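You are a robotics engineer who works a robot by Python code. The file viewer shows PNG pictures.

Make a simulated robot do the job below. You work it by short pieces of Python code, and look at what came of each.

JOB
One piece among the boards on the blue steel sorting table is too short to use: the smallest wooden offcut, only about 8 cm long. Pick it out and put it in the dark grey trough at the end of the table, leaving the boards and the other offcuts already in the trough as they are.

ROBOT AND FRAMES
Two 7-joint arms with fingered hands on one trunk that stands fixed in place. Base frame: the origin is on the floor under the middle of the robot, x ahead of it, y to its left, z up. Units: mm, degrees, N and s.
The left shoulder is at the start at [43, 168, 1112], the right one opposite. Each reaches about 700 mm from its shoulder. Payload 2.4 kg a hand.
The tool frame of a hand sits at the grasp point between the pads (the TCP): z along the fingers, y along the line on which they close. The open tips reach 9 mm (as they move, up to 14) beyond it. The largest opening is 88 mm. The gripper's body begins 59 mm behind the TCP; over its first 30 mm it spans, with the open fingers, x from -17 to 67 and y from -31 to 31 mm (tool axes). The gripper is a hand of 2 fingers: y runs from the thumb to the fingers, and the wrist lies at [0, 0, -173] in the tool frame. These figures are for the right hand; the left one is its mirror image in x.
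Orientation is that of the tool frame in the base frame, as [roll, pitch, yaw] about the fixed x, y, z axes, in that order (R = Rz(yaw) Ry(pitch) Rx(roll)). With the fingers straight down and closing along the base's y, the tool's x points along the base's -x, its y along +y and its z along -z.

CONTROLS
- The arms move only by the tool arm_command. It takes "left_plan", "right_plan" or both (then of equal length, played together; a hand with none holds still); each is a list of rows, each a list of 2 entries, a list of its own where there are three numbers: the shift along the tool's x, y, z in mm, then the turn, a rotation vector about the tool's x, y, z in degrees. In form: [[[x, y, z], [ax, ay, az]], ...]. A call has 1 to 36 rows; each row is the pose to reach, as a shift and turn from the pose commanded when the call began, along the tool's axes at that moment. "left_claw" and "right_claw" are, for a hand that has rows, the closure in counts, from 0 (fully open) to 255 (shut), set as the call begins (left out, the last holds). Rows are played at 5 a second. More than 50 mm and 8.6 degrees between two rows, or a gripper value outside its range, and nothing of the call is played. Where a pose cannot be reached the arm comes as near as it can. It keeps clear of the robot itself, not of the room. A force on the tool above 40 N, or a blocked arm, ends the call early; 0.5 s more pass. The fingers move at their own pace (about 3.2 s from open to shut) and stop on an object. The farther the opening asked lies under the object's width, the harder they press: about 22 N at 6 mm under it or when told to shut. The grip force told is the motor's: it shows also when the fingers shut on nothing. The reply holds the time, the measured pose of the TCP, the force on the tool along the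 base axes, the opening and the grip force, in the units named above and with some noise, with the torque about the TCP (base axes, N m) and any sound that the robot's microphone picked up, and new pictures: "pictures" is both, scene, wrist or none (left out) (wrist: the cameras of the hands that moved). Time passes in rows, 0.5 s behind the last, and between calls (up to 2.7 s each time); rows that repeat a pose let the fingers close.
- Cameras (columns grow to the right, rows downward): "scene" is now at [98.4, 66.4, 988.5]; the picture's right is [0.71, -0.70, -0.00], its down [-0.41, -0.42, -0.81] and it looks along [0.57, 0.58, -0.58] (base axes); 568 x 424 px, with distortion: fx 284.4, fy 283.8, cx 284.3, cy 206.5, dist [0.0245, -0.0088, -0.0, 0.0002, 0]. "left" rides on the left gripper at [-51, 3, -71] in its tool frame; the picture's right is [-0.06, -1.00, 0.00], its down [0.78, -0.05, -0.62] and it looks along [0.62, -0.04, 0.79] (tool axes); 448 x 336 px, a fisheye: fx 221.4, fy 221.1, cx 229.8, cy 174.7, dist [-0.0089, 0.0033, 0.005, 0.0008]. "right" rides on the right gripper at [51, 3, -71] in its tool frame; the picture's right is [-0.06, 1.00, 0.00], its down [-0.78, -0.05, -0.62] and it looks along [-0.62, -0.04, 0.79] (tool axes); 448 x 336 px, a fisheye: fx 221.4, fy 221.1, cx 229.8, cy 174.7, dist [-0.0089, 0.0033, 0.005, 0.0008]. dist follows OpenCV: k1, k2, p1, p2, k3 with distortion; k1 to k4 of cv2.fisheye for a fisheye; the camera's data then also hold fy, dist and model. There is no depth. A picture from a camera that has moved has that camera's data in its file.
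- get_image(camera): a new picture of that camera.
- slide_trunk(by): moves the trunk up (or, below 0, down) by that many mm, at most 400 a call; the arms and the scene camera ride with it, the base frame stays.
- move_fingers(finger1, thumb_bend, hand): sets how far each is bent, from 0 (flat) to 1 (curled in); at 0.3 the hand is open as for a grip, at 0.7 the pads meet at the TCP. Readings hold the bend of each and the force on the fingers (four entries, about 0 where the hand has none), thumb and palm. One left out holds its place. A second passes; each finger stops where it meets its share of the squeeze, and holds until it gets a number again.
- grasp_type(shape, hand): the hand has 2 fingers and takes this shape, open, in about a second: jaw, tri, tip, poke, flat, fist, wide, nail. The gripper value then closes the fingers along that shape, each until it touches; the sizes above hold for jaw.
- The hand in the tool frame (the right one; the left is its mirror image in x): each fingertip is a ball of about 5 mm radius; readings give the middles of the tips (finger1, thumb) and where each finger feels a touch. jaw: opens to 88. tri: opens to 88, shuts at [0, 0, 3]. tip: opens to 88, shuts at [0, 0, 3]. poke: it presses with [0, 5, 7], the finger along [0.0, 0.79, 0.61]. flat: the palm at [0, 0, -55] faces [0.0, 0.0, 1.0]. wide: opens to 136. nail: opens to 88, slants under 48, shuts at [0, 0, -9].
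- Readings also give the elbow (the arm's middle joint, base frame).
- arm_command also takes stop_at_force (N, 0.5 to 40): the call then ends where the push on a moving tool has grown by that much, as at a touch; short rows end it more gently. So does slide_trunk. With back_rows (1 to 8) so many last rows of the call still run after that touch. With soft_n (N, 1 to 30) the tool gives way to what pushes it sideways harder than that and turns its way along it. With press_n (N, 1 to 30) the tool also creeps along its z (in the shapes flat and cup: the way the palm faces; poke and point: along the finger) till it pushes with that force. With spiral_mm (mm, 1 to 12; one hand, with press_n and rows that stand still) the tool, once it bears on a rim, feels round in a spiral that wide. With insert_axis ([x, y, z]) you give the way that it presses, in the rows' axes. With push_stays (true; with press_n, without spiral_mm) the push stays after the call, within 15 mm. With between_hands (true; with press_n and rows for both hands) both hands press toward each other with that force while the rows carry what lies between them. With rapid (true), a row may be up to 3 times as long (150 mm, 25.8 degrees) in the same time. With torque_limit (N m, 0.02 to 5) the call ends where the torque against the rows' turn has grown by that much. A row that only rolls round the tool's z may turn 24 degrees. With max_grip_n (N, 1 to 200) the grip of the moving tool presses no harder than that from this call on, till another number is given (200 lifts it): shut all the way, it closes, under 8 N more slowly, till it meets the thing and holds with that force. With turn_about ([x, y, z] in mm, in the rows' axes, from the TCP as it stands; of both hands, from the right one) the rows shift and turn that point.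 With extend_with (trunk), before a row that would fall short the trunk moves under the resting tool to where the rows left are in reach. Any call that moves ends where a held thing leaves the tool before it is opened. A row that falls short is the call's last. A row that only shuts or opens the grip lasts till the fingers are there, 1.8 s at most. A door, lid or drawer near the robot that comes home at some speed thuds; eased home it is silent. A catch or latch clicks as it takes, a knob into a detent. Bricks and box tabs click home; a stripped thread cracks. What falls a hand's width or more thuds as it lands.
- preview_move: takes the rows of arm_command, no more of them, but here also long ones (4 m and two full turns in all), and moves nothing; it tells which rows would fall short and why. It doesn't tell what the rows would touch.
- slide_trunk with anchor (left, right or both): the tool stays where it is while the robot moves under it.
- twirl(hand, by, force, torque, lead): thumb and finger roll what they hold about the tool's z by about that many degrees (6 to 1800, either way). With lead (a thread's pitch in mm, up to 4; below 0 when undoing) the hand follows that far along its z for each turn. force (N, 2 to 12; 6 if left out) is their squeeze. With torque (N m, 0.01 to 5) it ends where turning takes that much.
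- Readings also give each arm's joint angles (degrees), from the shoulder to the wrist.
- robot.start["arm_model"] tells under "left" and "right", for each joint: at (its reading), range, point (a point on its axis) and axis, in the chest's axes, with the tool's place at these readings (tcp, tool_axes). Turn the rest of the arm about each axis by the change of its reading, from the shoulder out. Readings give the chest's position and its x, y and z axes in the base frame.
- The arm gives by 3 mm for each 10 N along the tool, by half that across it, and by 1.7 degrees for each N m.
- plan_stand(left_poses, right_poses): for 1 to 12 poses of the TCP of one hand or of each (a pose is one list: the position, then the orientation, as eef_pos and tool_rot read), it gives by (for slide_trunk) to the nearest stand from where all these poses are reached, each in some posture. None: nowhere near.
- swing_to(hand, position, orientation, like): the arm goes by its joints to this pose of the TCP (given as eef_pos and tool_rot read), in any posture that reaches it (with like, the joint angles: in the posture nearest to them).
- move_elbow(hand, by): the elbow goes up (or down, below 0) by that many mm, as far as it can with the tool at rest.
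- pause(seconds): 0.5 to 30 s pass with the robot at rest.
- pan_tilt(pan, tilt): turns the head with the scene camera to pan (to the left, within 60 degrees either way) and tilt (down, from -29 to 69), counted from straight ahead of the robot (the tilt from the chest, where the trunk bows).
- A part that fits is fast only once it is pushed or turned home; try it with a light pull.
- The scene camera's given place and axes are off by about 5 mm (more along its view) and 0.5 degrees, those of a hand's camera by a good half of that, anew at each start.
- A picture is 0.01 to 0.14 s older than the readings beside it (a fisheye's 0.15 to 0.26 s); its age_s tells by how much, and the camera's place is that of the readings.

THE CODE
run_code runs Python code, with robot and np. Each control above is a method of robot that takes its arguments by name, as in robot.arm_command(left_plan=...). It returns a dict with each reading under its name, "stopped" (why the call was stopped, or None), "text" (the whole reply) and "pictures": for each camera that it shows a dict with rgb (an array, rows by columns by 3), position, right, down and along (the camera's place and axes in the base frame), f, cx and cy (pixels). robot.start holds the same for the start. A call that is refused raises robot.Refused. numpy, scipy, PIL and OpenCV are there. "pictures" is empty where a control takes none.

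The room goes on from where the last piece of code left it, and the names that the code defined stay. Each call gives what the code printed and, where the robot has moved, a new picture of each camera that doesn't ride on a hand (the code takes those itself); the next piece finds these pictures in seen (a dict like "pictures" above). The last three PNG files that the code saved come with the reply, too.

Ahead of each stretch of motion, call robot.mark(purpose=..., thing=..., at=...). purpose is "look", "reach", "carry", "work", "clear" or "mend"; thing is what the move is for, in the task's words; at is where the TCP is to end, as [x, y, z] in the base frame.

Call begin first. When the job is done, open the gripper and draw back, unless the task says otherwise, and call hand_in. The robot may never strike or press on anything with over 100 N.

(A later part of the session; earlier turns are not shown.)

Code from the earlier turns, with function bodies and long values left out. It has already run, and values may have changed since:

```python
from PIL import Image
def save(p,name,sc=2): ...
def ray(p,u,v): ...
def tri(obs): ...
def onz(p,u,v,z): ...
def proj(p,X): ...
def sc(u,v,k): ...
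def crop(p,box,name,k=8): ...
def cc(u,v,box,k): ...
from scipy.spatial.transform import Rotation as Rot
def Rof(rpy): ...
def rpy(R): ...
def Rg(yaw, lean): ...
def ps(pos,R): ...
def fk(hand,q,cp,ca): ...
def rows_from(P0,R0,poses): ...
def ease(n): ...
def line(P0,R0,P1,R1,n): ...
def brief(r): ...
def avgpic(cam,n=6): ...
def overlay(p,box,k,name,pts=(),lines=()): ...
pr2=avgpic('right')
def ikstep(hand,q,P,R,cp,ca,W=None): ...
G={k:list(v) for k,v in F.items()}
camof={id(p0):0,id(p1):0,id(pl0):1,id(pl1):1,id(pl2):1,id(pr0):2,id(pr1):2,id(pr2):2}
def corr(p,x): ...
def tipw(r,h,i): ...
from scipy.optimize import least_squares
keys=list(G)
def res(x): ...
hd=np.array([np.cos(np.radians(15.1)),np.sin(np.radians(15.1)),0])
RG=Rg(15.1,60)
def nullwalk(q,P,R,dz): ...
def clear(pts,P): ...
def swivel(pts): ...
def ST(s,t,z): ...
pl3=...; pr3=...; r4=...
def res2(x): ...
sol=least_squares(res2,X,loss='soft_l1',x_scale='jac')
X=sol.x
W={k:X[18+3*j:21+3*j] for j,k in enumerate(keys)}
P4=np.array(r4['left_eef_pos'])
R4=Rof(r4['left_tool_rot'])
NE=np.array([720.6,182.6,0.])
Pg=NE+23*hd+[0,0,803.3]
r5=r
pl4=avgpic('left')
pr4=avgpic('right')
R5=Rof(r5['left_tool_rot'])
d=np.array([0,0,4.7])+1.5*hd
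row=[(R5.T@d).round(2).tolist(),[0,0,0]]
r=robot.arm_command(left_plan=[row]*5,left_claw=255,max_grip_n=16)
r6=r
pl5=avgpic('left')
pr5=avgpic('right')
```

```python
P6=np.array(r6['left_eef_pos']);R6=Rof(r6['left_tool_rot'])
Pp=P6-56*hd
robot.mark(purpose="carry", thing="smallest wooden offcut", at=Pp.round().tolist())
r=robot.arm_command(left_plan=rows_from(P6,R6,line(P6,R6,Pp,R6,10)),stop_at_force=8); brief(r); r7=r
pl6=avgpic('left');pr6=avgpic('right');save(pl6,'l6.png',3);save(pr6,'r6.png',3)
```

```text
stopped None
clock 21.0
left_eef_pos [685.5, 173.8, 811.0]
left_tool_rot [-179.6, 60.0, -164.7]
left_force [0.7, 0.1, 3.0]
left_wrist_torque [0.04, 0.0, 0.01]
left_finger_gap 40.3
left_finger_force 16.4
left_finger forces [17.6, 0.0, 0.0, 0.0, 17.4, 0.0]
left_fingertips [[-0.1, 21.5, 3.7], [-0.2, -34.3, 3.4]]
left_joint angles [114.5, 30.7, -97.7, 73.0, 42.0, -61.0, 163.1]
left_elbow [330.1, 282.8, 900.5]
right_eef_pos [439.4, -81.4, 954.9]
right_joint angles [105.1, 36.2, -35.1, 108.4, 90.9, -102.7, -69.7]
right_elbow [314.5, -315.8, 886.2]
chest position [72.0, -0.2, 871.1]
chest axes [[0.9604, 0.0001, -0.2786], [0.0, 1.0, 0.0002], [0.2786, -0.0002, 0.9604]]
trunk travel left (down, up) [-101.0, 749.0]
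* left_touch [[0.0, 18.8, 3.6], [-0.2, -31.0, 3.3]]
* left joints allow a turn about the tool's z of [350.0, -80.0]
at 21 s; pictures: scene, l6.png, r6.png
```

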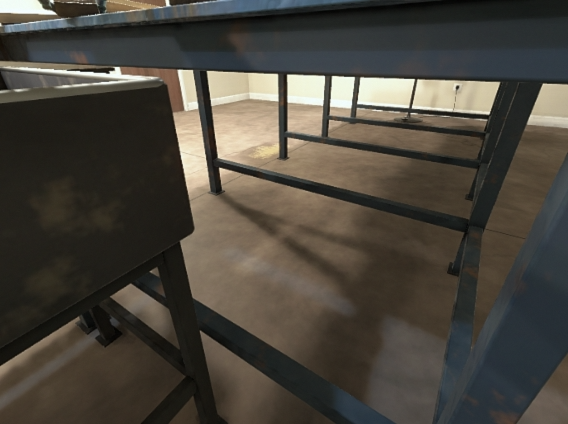

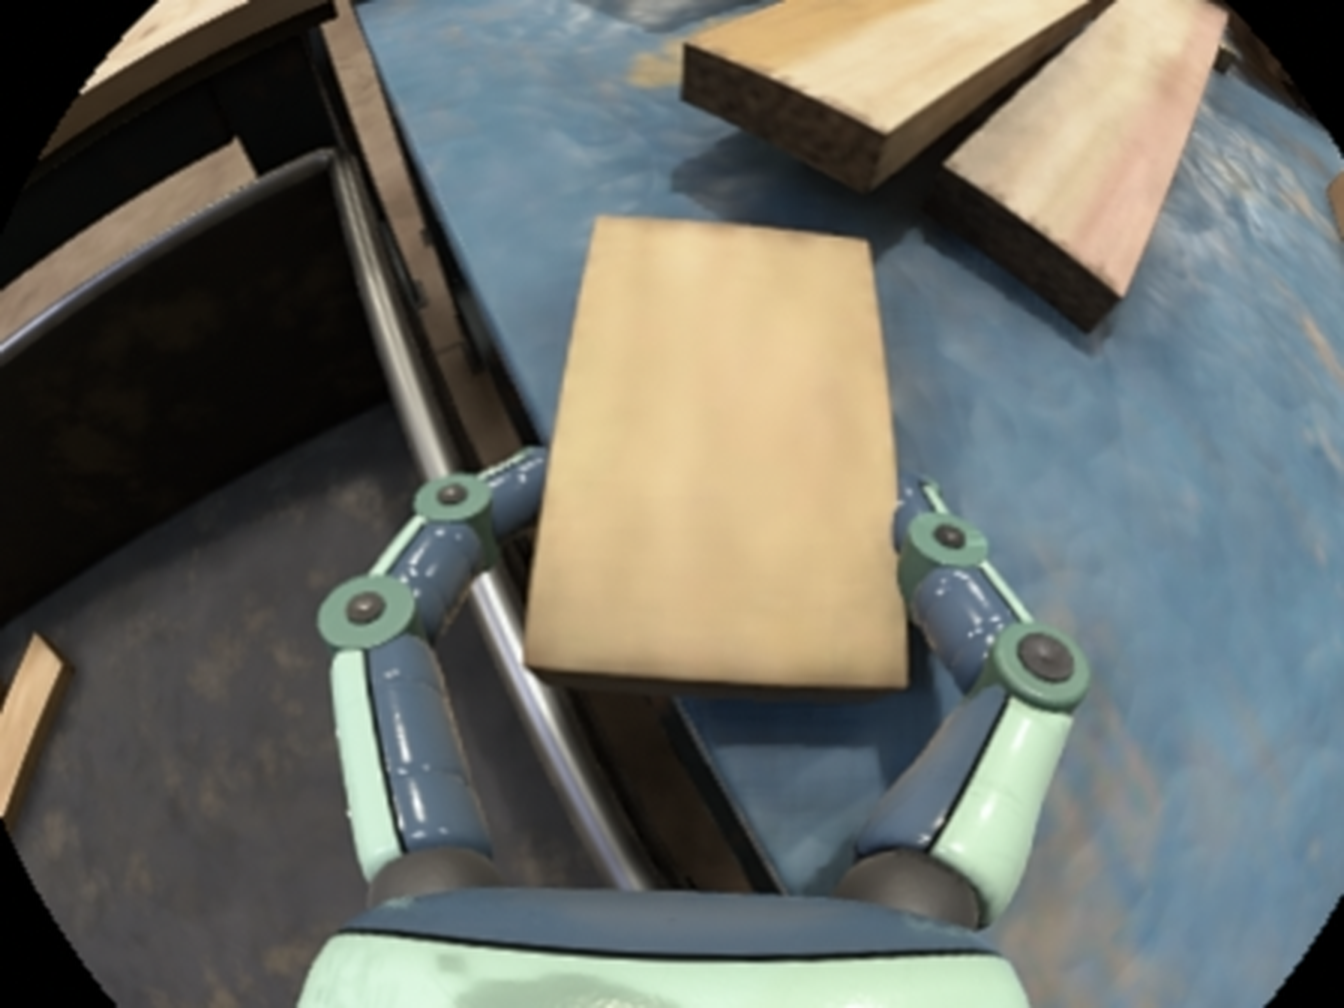

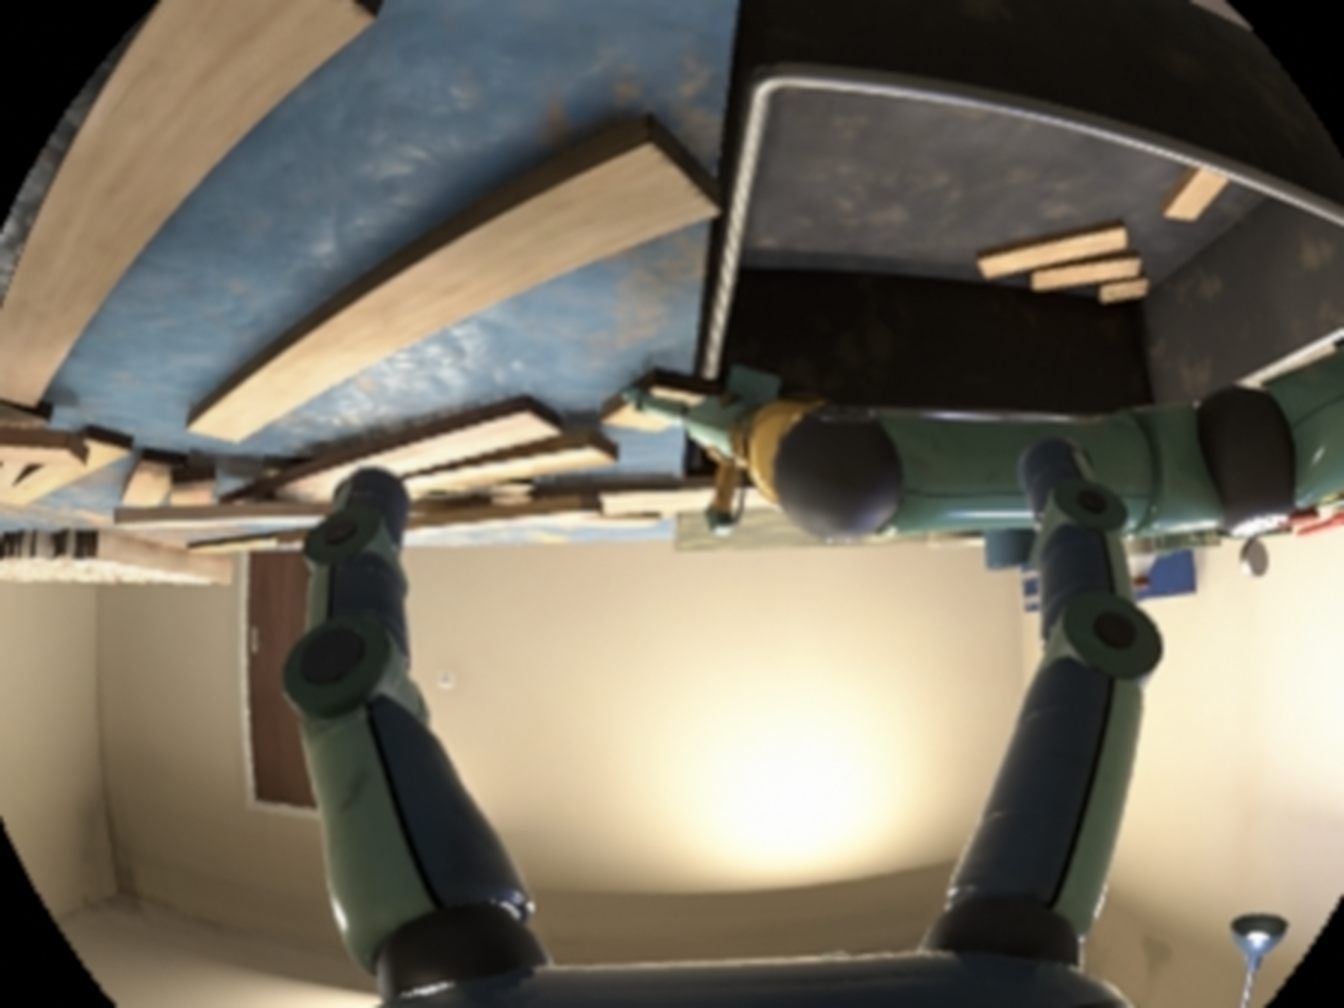

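```python
P7=np.array(r7['left_eef_pos']);R7=Rof(r7['left_tool_rot']);cp,ca=r7['chest position'],r7['chest axes']
def bez(Ps,n):
    Ps=np.array(Ps,float);t=np.linspace(0,1,400)[:,None]
    C=(1-t)**3*Ps[0]+3*(1-t)**2*t*Ps[1]+3*(1-t)*t**2*Ps[2]+t**3*Ps[3]
    L=np.r_[0,np.cumsum(np.linalg.norm(np.diff(C,axis=0),axis=1))];L/=L[-1]
    s=ease(n);return np.stack([np.interp(s,L,C[:,i]) for i in range(3)],1),s
def carry(Pe,yaw,lean,n=17):
    Q,s=bez([P7,P7+[-10,8,85],np.r_[Pe[:2],880],Pe],n)
    rv=Rot.from_matrix(R7.T@Rg(yaw,lean)).as_rotvec()
    f=np.clip((s-.03)/.7,0,1);f=f*f*(3-2*f)*.5+f*.5
    return [(P,R7@Rot.from_rotvec(rv*a).as_matrix()) for P,a in zip(Q,f)]
for Pe,yaw,lean in [([524,394,690],15,32),([520,410,690],15,35),([510,420,690],15,32)]:
    path=carry(np.array(Pe,float),yaw,lean);q=r7['left_joint angles'];print(Pe,yaw,lean)
    for i,(P,R) in enumerate(path+[(np.r_[Pe[:2],z],Rg(yaw,lean)) for z in (650,610,580,552)]):
        q,pts=ikstep('left',q,P,R,cp,ca)
        if i%3==2: print('  ',P.round(),q.round(),pts[3].round(),swivel(pts),clear(pts,P))
    print(robot.preview_move(left_plan=rows_from(P7,R7,path+[(np.r_[Pe[:2],552],Rg(yaw,lean))]))['text'])
```

```text
[524, 394, 690] 15 32
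   [677. 184. 836.] [117.  32. -97.  73.  46. -62. 159.] [327. 288. 912.] 6 [178, 194, 117]
   [633. 243. 860.] [123.  45. -94.  82.  59. -68. 148.] [291. 336. 926.] 2 [186, 210, 145]
   [574. 325. 835.] [124.  59. -94.  86.  73. -74. 133.] [242. 384. 915.] -3 [180, 200, 184]
   [534. 381. 765.] [118.  71. -96.  90.  76. -69. 127.] [201. 412. 889.] -1 [162, 172, 218]
   [524. 394. 703.] [ 111.   74. -100.   91.   72.  -58.  129.] [190. 417. 872.] 5 [148, 155, 219]
   [524 394 650] [ 105.   72. -103.   89.   68.  -50.  132.] [196. 415. 859.] 11 [138, 142, 195]
   [524 394 552] [  92.   65. -108.   79.   62.  -34.  140.] [221. 399. 826.] 21 [110, 109, 181]
every row is in reach
left fingertips at the last pose, as now bent (base frame): [[521.0, 414.0, 549.0], [535.0, 361.0, 550.0]]
[520, 410, 690] 15 35
   [676. 185. 837.] [117.  33. -97.  74.  46. -62. 159.] [326. 289. 912.] 6 [178, 195, 117]
   [632. 247. 860.] [123.  46. -95.  83.  58. -67. 148.] [288. 340. 925.] 2 [186, 209, 146]
   [572. 334. 836.] [124.  61. -94.  88.  71. -72. 133.] [234. 390. 913.] -3 [178, 197, 191]
   [530. 395. 767.] [118.  74. -97.  91.  74. -66. 126.] [189. 417. 886.] -1 [160, 168, 225]
   [520. 410. 704.] [ 111.   76. -101.   92.   70.  -55.  128.] [177. 422. 870.] 5 [147, 152, 218]
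   [520 410 650] [ 105.   75. -104.   90.   66.  -46.  132.] [185. 420. 859.] 11 [137, 140, 195]
   [520 410 552] [  92.   67. -109.   79.   58.  -30.  142.] [212. 404. 827.] 23 [111, 108, 183]
every row is in reach
left fingertips at the last pose, as now bent (base frame): [[517.0, 430.0, 549.0], [531.0, 377.0, 550.0]]
[510, 420, 690] 15 32
   [676. 186. 837.] [117.  33. -97.  74.  47. -62. 159.] [326. 289. 912.] 6 [179, 195, 117]
   [629. 250. 860.] [123.  46. -94.  83.  59. -68. 147.] [287. 342. 925.] 2 [186, 210, 148]
   [567. 339. 837.] [125.  62. -94.  86.  74. -74. 131.] [233. 391. 914.] -4 [179, 198, 197]
   [522. 403. 769.] [119.  74. -96.  89.  77. -69. 123.] [187. 418. 887.] -2 [161, 169, 226]
   [510. 420. 704.] [ 112.   77. -100.   90.   74.  -57.  123.] [173. 424. 871.] 4 [148, 152, 218]
   [510 420 650] [ 105.   76. -104.   88.   71.  -48.  127.] [180. 421. 860.] 11 [138, 141, 203]
   [510 420 552] [  93.   68. -109.   78.   66.  -31.  134.] [208. 407. 830.] 23 [113, 110, 190]
every row is in reach
left fingertips at the last pose, as now bent (base frame): [[507.0, 440.0, 549.0], [521.0, 387.0, 550.0]]
at 21 s; pictures: scene
```

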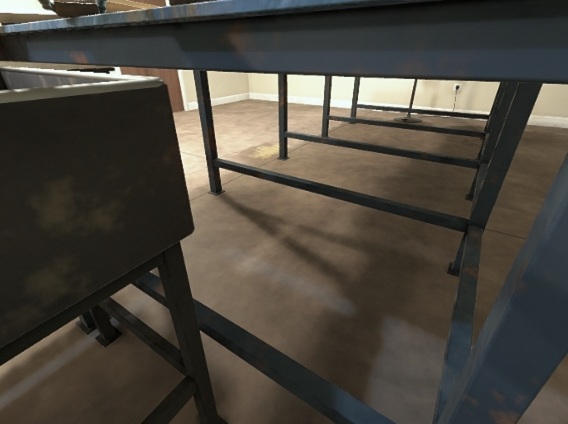

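```python
Pe=np.array([520,405,690.]);LE=36
robot.mark(purpose="carry", thing="smallest wooden offcut", at=Pe.tolist())
r=robot.arm_command(left_plan=rows_from(P7,R7,carry(Pe,15,LE))); brief(r); r8=r
pl7=avgpic('left');pr7=avgpic('right');save(pl7,'l7.png',3);save(pr7,'r7.png',3)
P8=np.array(r8['left_eef_pos']);R8=Rof(r8['left_tool_rot']);cp,ca=r8['chest position'],r8['chest axes']
q=r8['left_joint angles']
for z in np.linspace(P8[2],548,8):
    q,pts=ikstep('left',q,np.r_[P8[:2],z],R8,cp,ca);print(round(z),q.round(),pts[3].round(),swivel(pts),clear(pts,np.r_[P8[:2],z]))
```

```text
stopped None
clock 25.4
left_eef_pos [521.1, 404.4, 691.5]
left_tool_rot [179.9, 35.9, -165.0]
left_force [-0.4, 0.2, -0.1]
left_wrist_torque [-0.04, 0.01, -0.03]
left_finger_gap 40.9
left_finger_force 16.1
left_finger forces [17.4, 0.1, 0.0, 0.0, 17.4, 0.1]
left_fingertips [[-0.1, 21.5, 3.7], [-0.2, -34.3, 3.4]]
left_joint angles [109.3, 77.1, -100.9, 94.6, 66.8, -53.1, 131.8]
left_elbow [173.9, 424.6, 867.0]
right_eef_pos [439.5, -79.7, 956.5]
right_joint angles [105.1, 36.2, -35.2, 108.2, 90.9, -102.7, -69.7]
right_elbow [314.5, -315.8, 886.2]
chest position [73.4, 0.7, 871.1]
chest axes [[0.9604, -0.0002, -0.2785], [0.0, 1.0, -0.0008], [0.2785, 0.0008, 0.9604]]
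trunk travel left (down, up) [-101.0, 749.0]
* left_touch [[0.4, 19.0, 3.9], [-0.6, -30.6, 3.0]]
* left joints allow a turn about the tool's z of [300.0, -40.0]
692 [ 109.   77. -101.   93.   67.  -53.  131.] [179. 423. 867.] 6 [144, 149, 208]
671 [ 107.   76. -102.   93.   65.  -49.  133.] [181. 422. 862.] 9 [140, 144, 198]
650 [ 104.   75. -104.   92.   64.  -46.  135.] [185. 421. 857.] 11 [136, 139, 190]
630 [ 102.   74. -105.   90.   62.  -43.  137.] [189. 419. 852.] 13 [132, 133, 184]
610 [  99.   72. -106.   88.   60.  -39.  139.] [195. 416. 847.] 16 [127, 126, 179]
589 [  96.   71. -107.   86.   58.  -36.  142.] [201. 413. 840.] 18 [122, 119, 177]
568 [  93.   69. -108.   83.   55.  -33.  144.] [207. 409. 832.] 21 [115, 112, 178]
548 [  91.   67. -108.   80.   53.  -30.  147.] [214. 404. 824.] 23 [108, 105, 177]
at 25 s; pictures: scene, l7.png, r7.png
```

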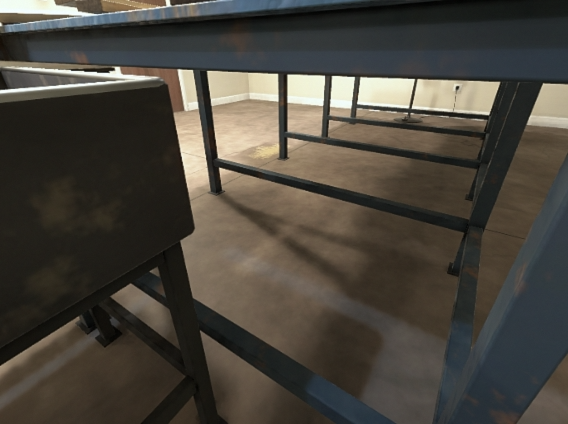

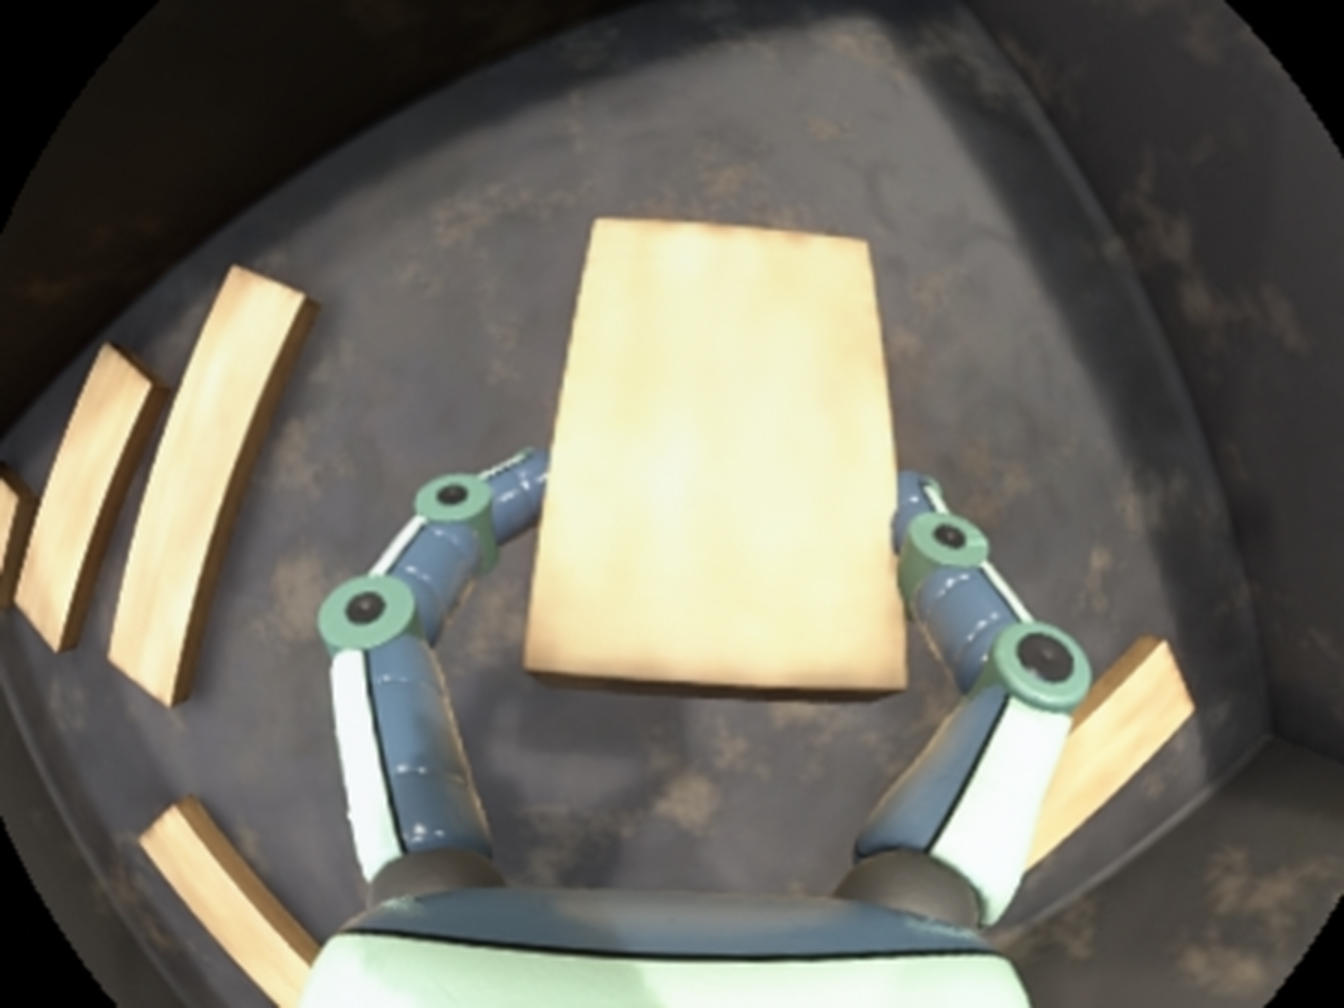

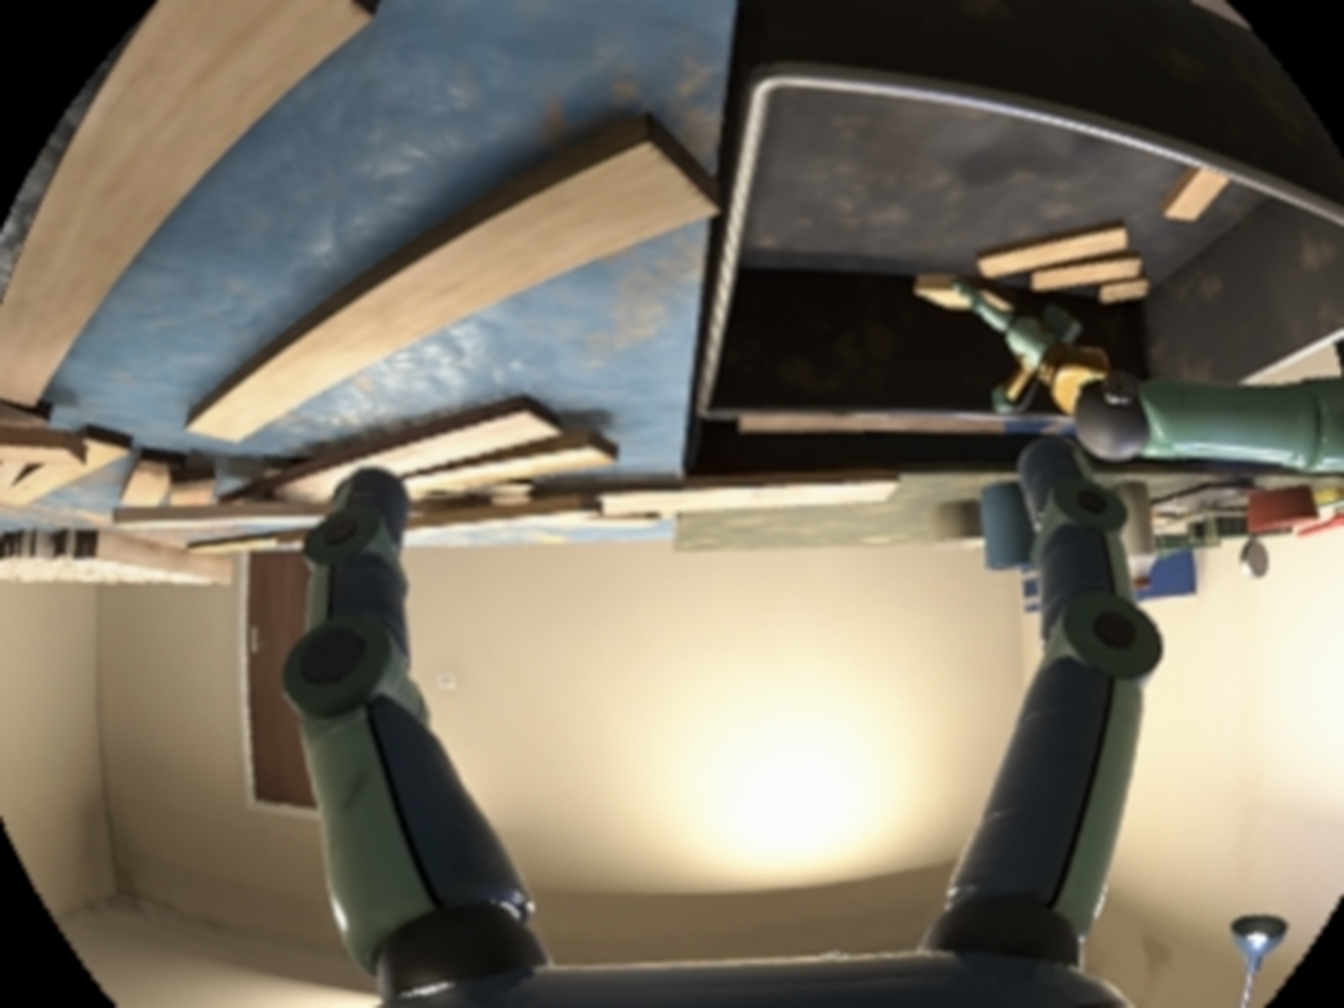

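```python
for k,(u,v) in dict(o5a=(1166,640),o5b=(1196,709),oB1=(171,708),oB2=(233,264),oA=(138,840)).items():
    o=[x for x in G[k] if camof[id(x[0])]==1]+[(pl7,*sc(u,v,3))]
    print(k,tri(o),tri([(corr(p,X[6:12]),a,b) for p,a,b in o]))
print('B bottom',onz(corr(pl7,X[6:12]),*sc(304,292,3),551),[onz(corr(pl7,X[6:12]),*sc(322,304,3),z) for z in (540,536,532)])
```

```text
o5a (array([530. , 184.5, 553.3]), [0.3, 1.3, 1.6]) (array([531.9, 184.9, 556.4]), [1.1, 1.1, 2.0])
o5b (array([503.3, 148.1, 554.1]), [1.5, 1.7, 0.2]) (array([505.1, 148.6, 556.9]), [0.8, 1.4, 0.6])
oB1 (array([366.3, 591.8, 551.3]), [0.7, 1.3, 1.2]) (array([369. , 591.4, 555.2]), [1.5, 1.3, 1.1])
oB2 (array([558.9, 612.9, 552.2]), [1.4, 0.7, 0.7]) (array([561.3, 614.8, 554.2]), [1.9, 1.3, 0.7])
oA (array([273.2, 616.9, 545.4]), [3.0, 2.3, 1.4, 1.9]) (array([278.2, 614.3, 551.4]), [2.6, 2.4, 0.8, 1.3])
B bottom [556.1 573.1 551. ] [array([554.7, 569.6, 540. ]), array([555.3, 572.2, 536. ]), array([555.9, 574.9, 532. ])]
at 25 s; pictures: none, as the robot has not moved
```

```python
RP=Rg(15,39);Pm=np.array([521,405,588.]);Pf=Pm-8*hd;Pf[2]=550
robot.mark(purpose="carry", thing="smallest wooden offcut", at=[513,403,555])
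r=robot.arm_command(left_plan=rows_from(P8,R8,line(P8,R8,Pm,RP,6))); r9=r
pts=fk('left',r['left_joint angles'],r['chest position'],r['chest axes'])[2];P9=np.array(r['left_eef_pos']);R9=Rof(r['left_tool_rot'])
print(r['stopped'],P9,r['left_elbow'],r['left_joint angles'],clear(pts,P9),r['left_force'])
if r['stopped'] is None and min(clear(pts,P9))>90:
    path=[(P9+[0,0,-dz]-bk*hd,R9) for dz,bk in [(5,0),(10,0),(14,0),(18,2.5),(22,4.5),(26,6),(29,7),(32,7.5),(35,7.5),(38,7.5)]]
    r=robot.arm_command(left_plan=rows_from(P9,R9,path),stop_at_force=6); brief(r); r10=r
    pts=fk('left',r['left_joint angles'],r['chest position'],r['chest axes'])[2];print(clear(pts,np.array(r['left_eef_pos'])))
pl8=avgpic('left');pr8=avgpic('right');save(pl8,'l8.png',3);crop(pr8,(270,15,448,145),'c1.png',7)
```

```text
None [519.6 404.7 587.2] [190.2, 417.4, 835.2] [92.9, 72.4, -103.8, 88.9, 49.7, -35.2, 147.9] [118, 113, 167] [-0.1, -0.7, -0.1]
stopped stopped in row 10 (left hand): the force on the tool changed by as much as was asked; the commanded pose now lies on the row's line, as far along as the tool got
clock 29.6
left_eef_pos [513.9, 403.2, 553.6]
left_tool_rot [179.9, 38.8, -165.0]
left_force [-0.2, 0.1, 1.3]
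left_wrist_torque [0.05, -0.02, -0.01]
left_finger_gap 40.9
left_finger_force 16.0
left_finger forces [17.6, 0.0, 0.0, 0.1, 16.9, 0.1]
left_fingertips [[-0.1, 20.8, 2.7], [-0.2, -34.3, 3.4]]
left_joint angles [89.3, 70.1, -106.4, 86.0, 43.3, -30.5, 155.2]
left_elbow [198.3, 411.0, 826.7]
right_eef_pos [439.5, -79.9, 956.3]
right_joint angles [105.2, 36.1, -35.2, 108.1, 90.9, -102.7, -69.8]
right_elbow [315.6, -315.6, 886.3]
chest position [73.3, 0.6, 870.9]
chest axes [[0.9604, -0.0002, -0.2785], [0.0, 1.0, -0.0007], [0.2785, 0.0006, 0.9604]]
trunk travel left (down, up) [-101.0, 749.0]
* left_touch [[-0.1, 18.4, 3.5], [0.6, -31.0, 2.5]]
* left joints allow a turn about the tool's z of [350.0, -20.0]
* stopped in row 10 (left hand) the force on the tool changed by as much as was asked; the commanded pose now lies on the row's line, as far along as the tool got
[109, 101, 163]
at 30 s; pictures: scene, l8.png, c1.png
```

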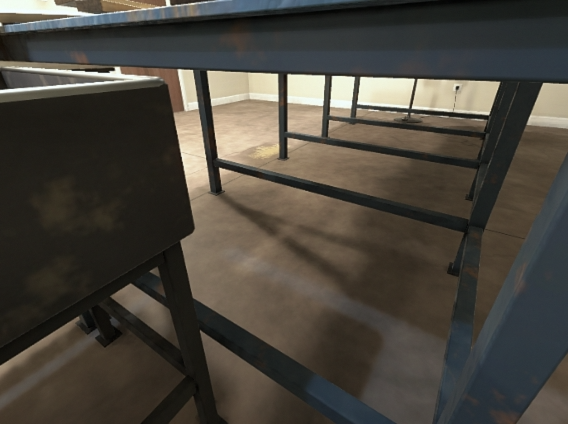

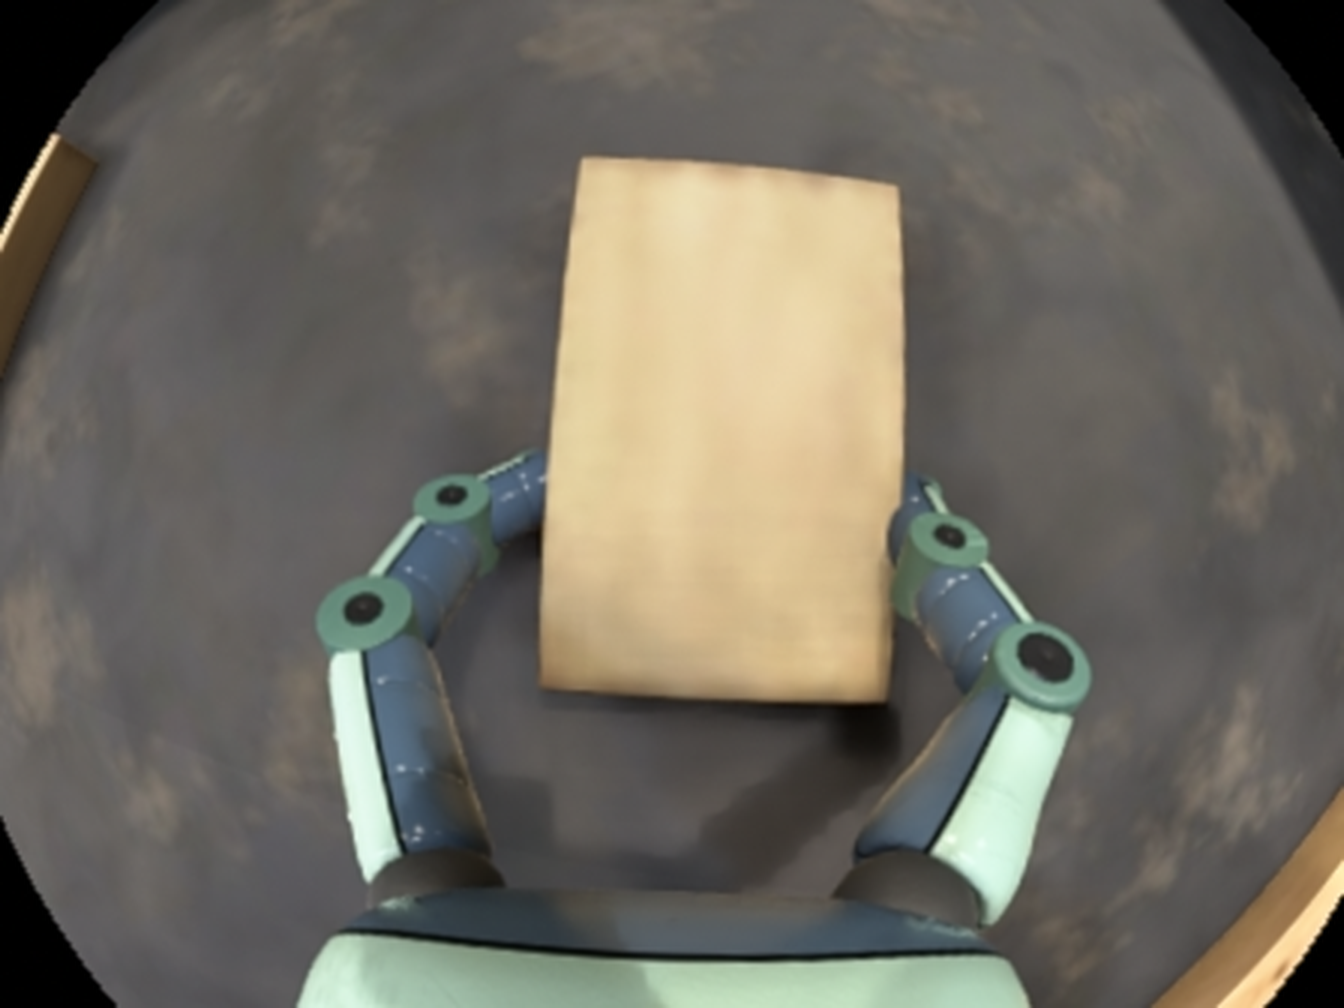

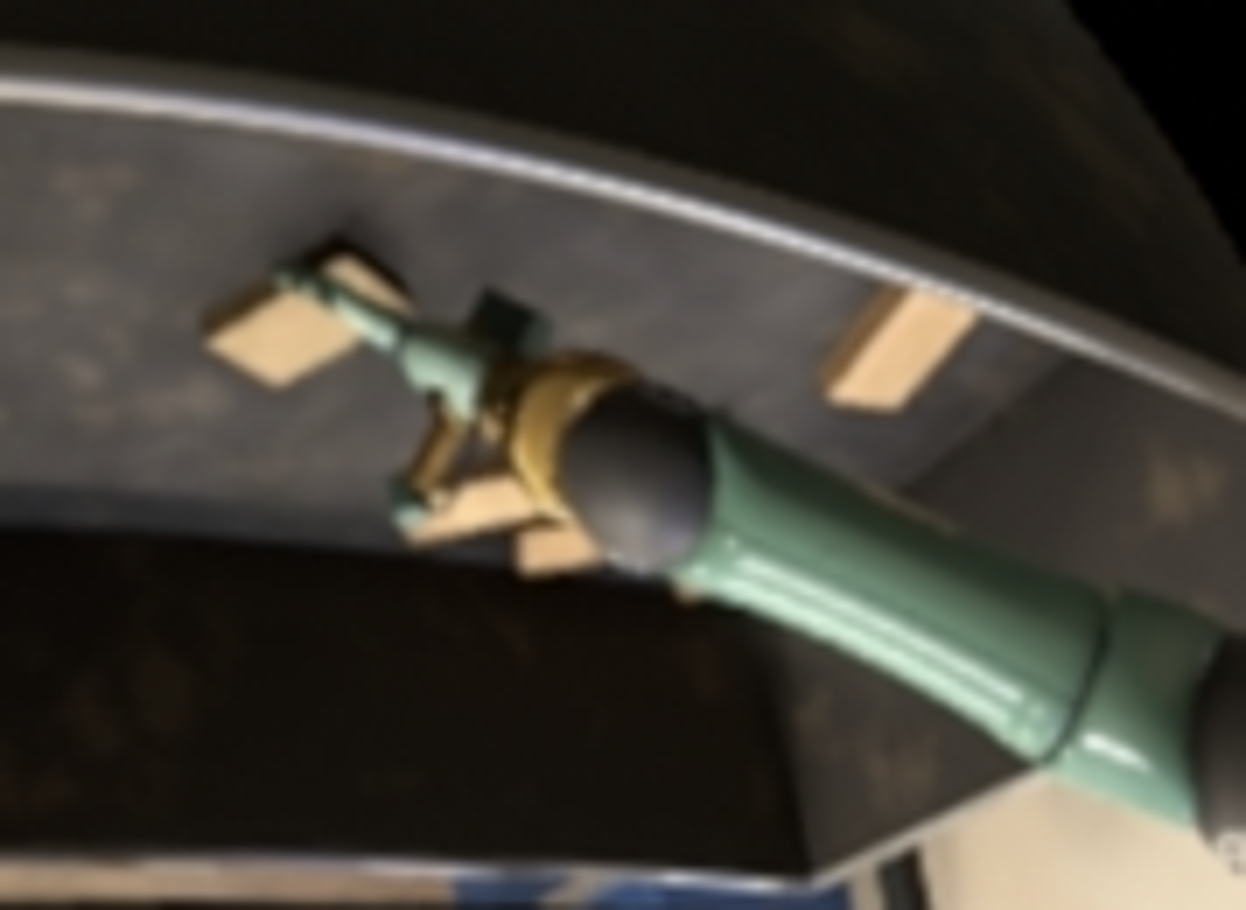

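```python
Pw=np.array([500,390,830.])
robot.mark(purpose="clear", thing="smallest wooden offcut", at=Pw.tolist())
r=robot.arm_command(left_plan=[[[0,0,0],[0,0,0]]],left_claw=0)
print(r['stopped'],r['left_finger_gap'],r['left_fingertips'],r['left_finger forces'])
if r['left_finger_gap']>62 and max(r['left_finger forces'])<2:
    P=np.array(r['left_eef_pos']);R=Rof(r['left_tool_rot'])
    r=robot.arm_command(left_plan=rows_from(P,R,line(P,R,Pw,R,12))); brief(r); r11=r
pl9=avgpic('left');pr9=avgpic('right');save(pl9,'l9.png',3);save(pr9,'r9.png',3)
Image.fromarray(np.clip(np.abs(pr9['rgb'].astype(int)-pr2['rgb'].astype(int))*3,0,255).astype(np.uint8)).resize((1344,1008)).save('diff.png')
```

```text
None 86.3 [[-0.4, 49.6, 3.2], [1.0, -50.3, 3.0]] [0.0, 0.0, 0.0, 0.0, 0.0, 0.0]
stopped None
clock 33.8
left_eef_pos [498.2, 391.2, 831.5]
left_tool_rot [179.9, 38.8, -165.0]
left_force [-0.3, 0.4, 0.3]
left_wrist_torque [0.03, 0.03, -0.02]
left_finger_gap 87.1
left_finger_force 0.0
left_finger forces [0.1, 0.0, 0.0, 0.0, 0.0, 0.1]
left_fingertips [[-0.4, 49.6, 3.2], [1.0, -50.3, 3.0]]
left_joint angles [124.2, 79.4, -89.3, 101.0, 73.6, -76.1, 127.0]
left_elbow [162.2, 429.1, 891.8]
right_eef_pos [439.4, -79.7, 956.5]
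right_joint angles [105.4, 36.0, -35.1, 108.0, 90.9, -102.9, -69.7]
right_elbow [317.2, -313.4, 883.1]
chest position [73.1, 1.3, 871.2]
chest axes [[0.9601, -0.0002, -0.2795], [0.0, 1.0, -0.0008], [0.2795, 0.0008, 0.9601]]
trunk travel left (down, up) [-101.0, 749.0]
* left joints allow a turn about the tool's z of [300.0, -40.0]
at 34 s; pictures: scene, l9.png, r9.png, diff.png
```

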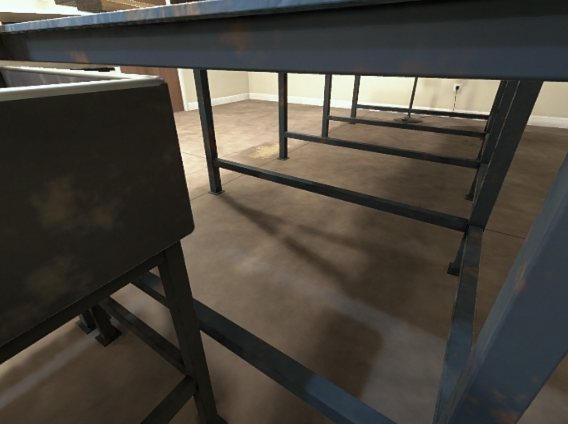

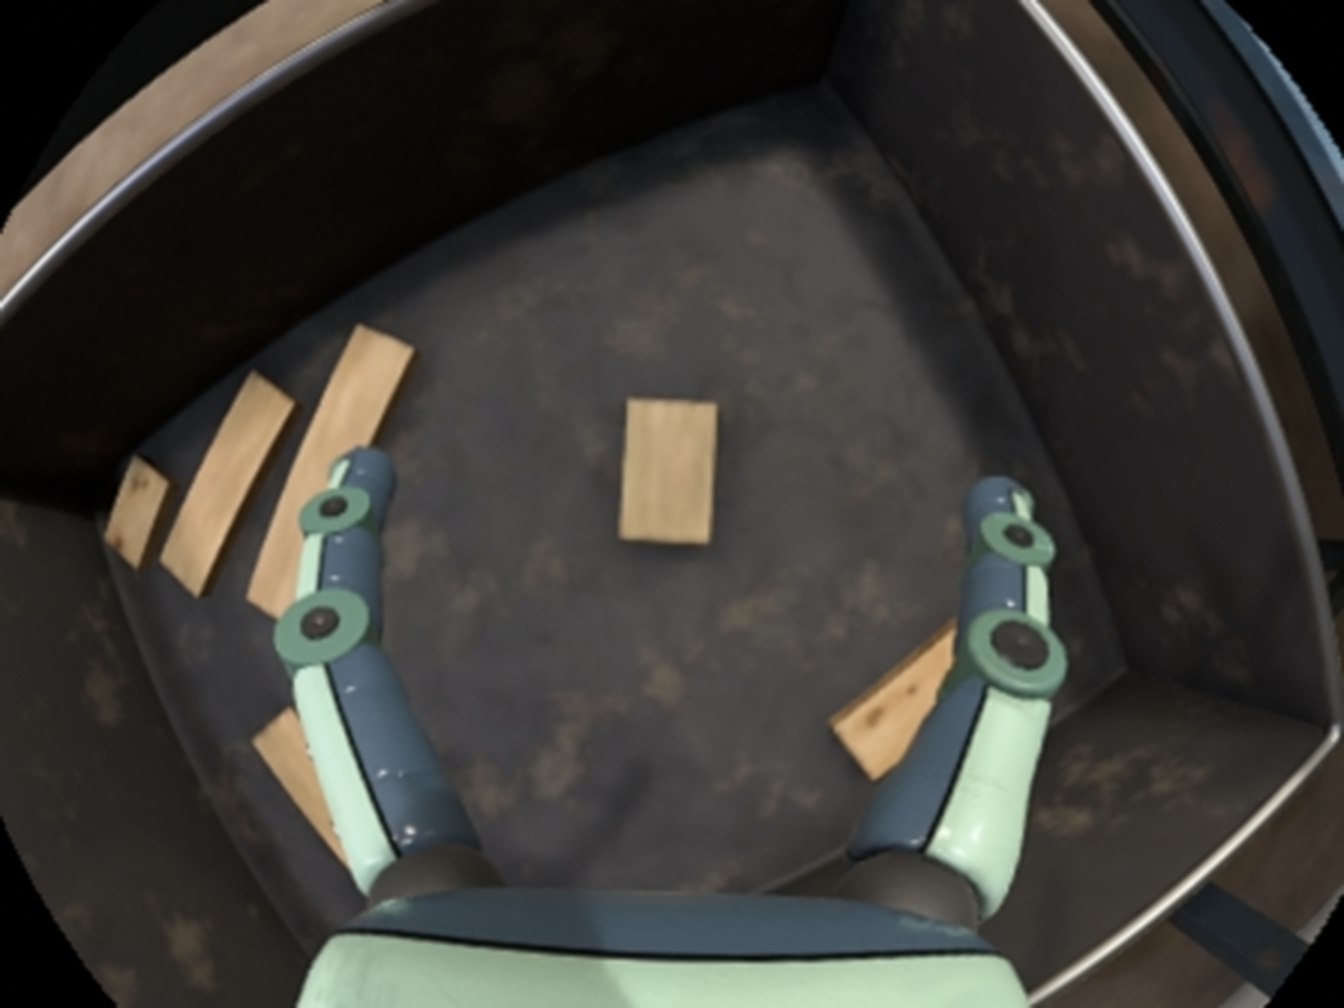

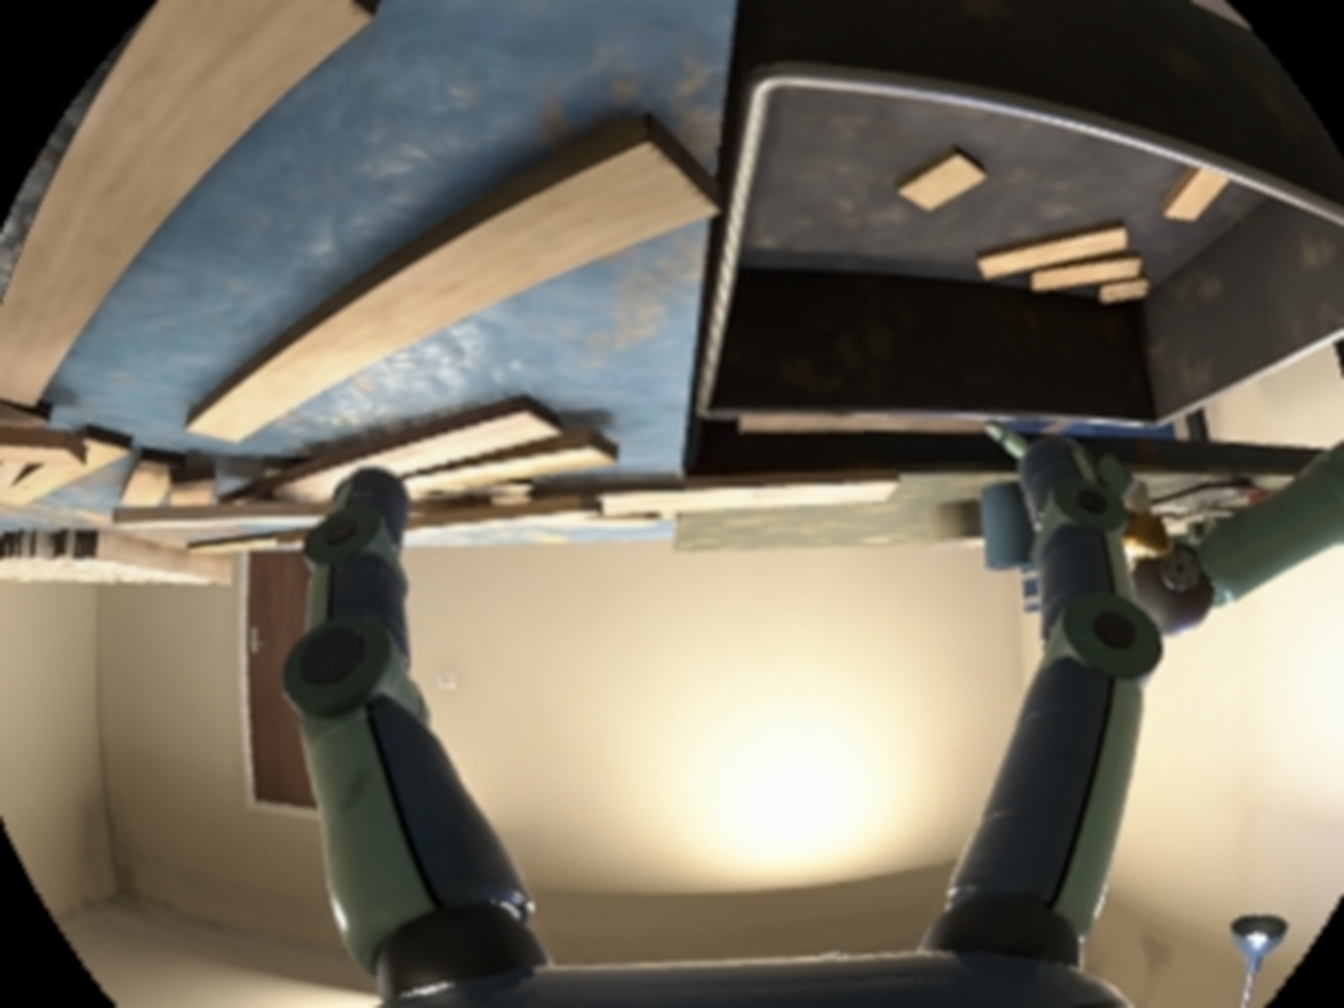

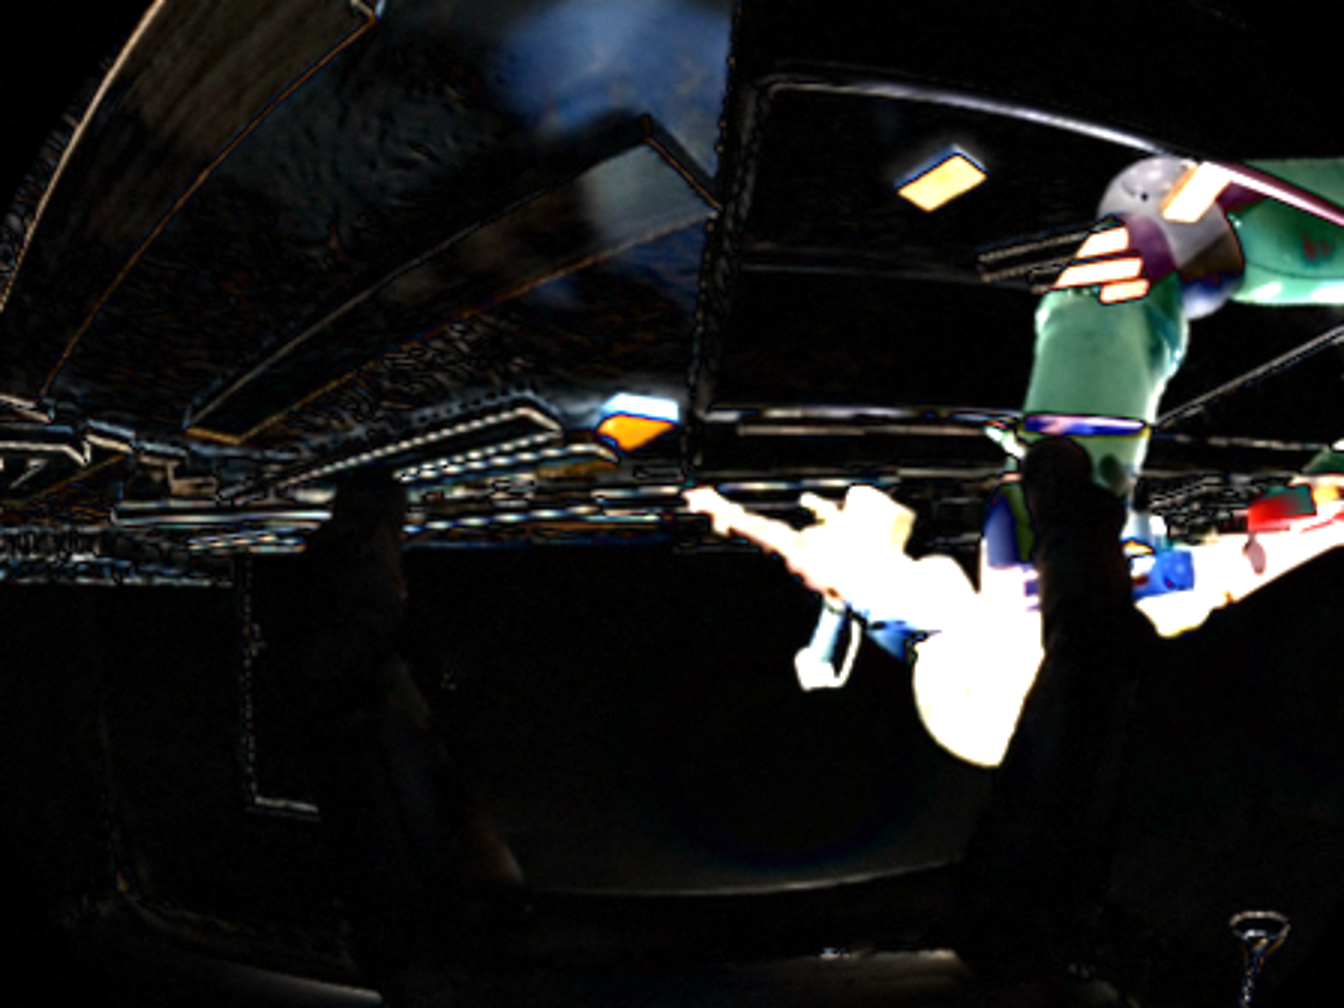

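Request:
hand_in()

```text
Handed in.
```

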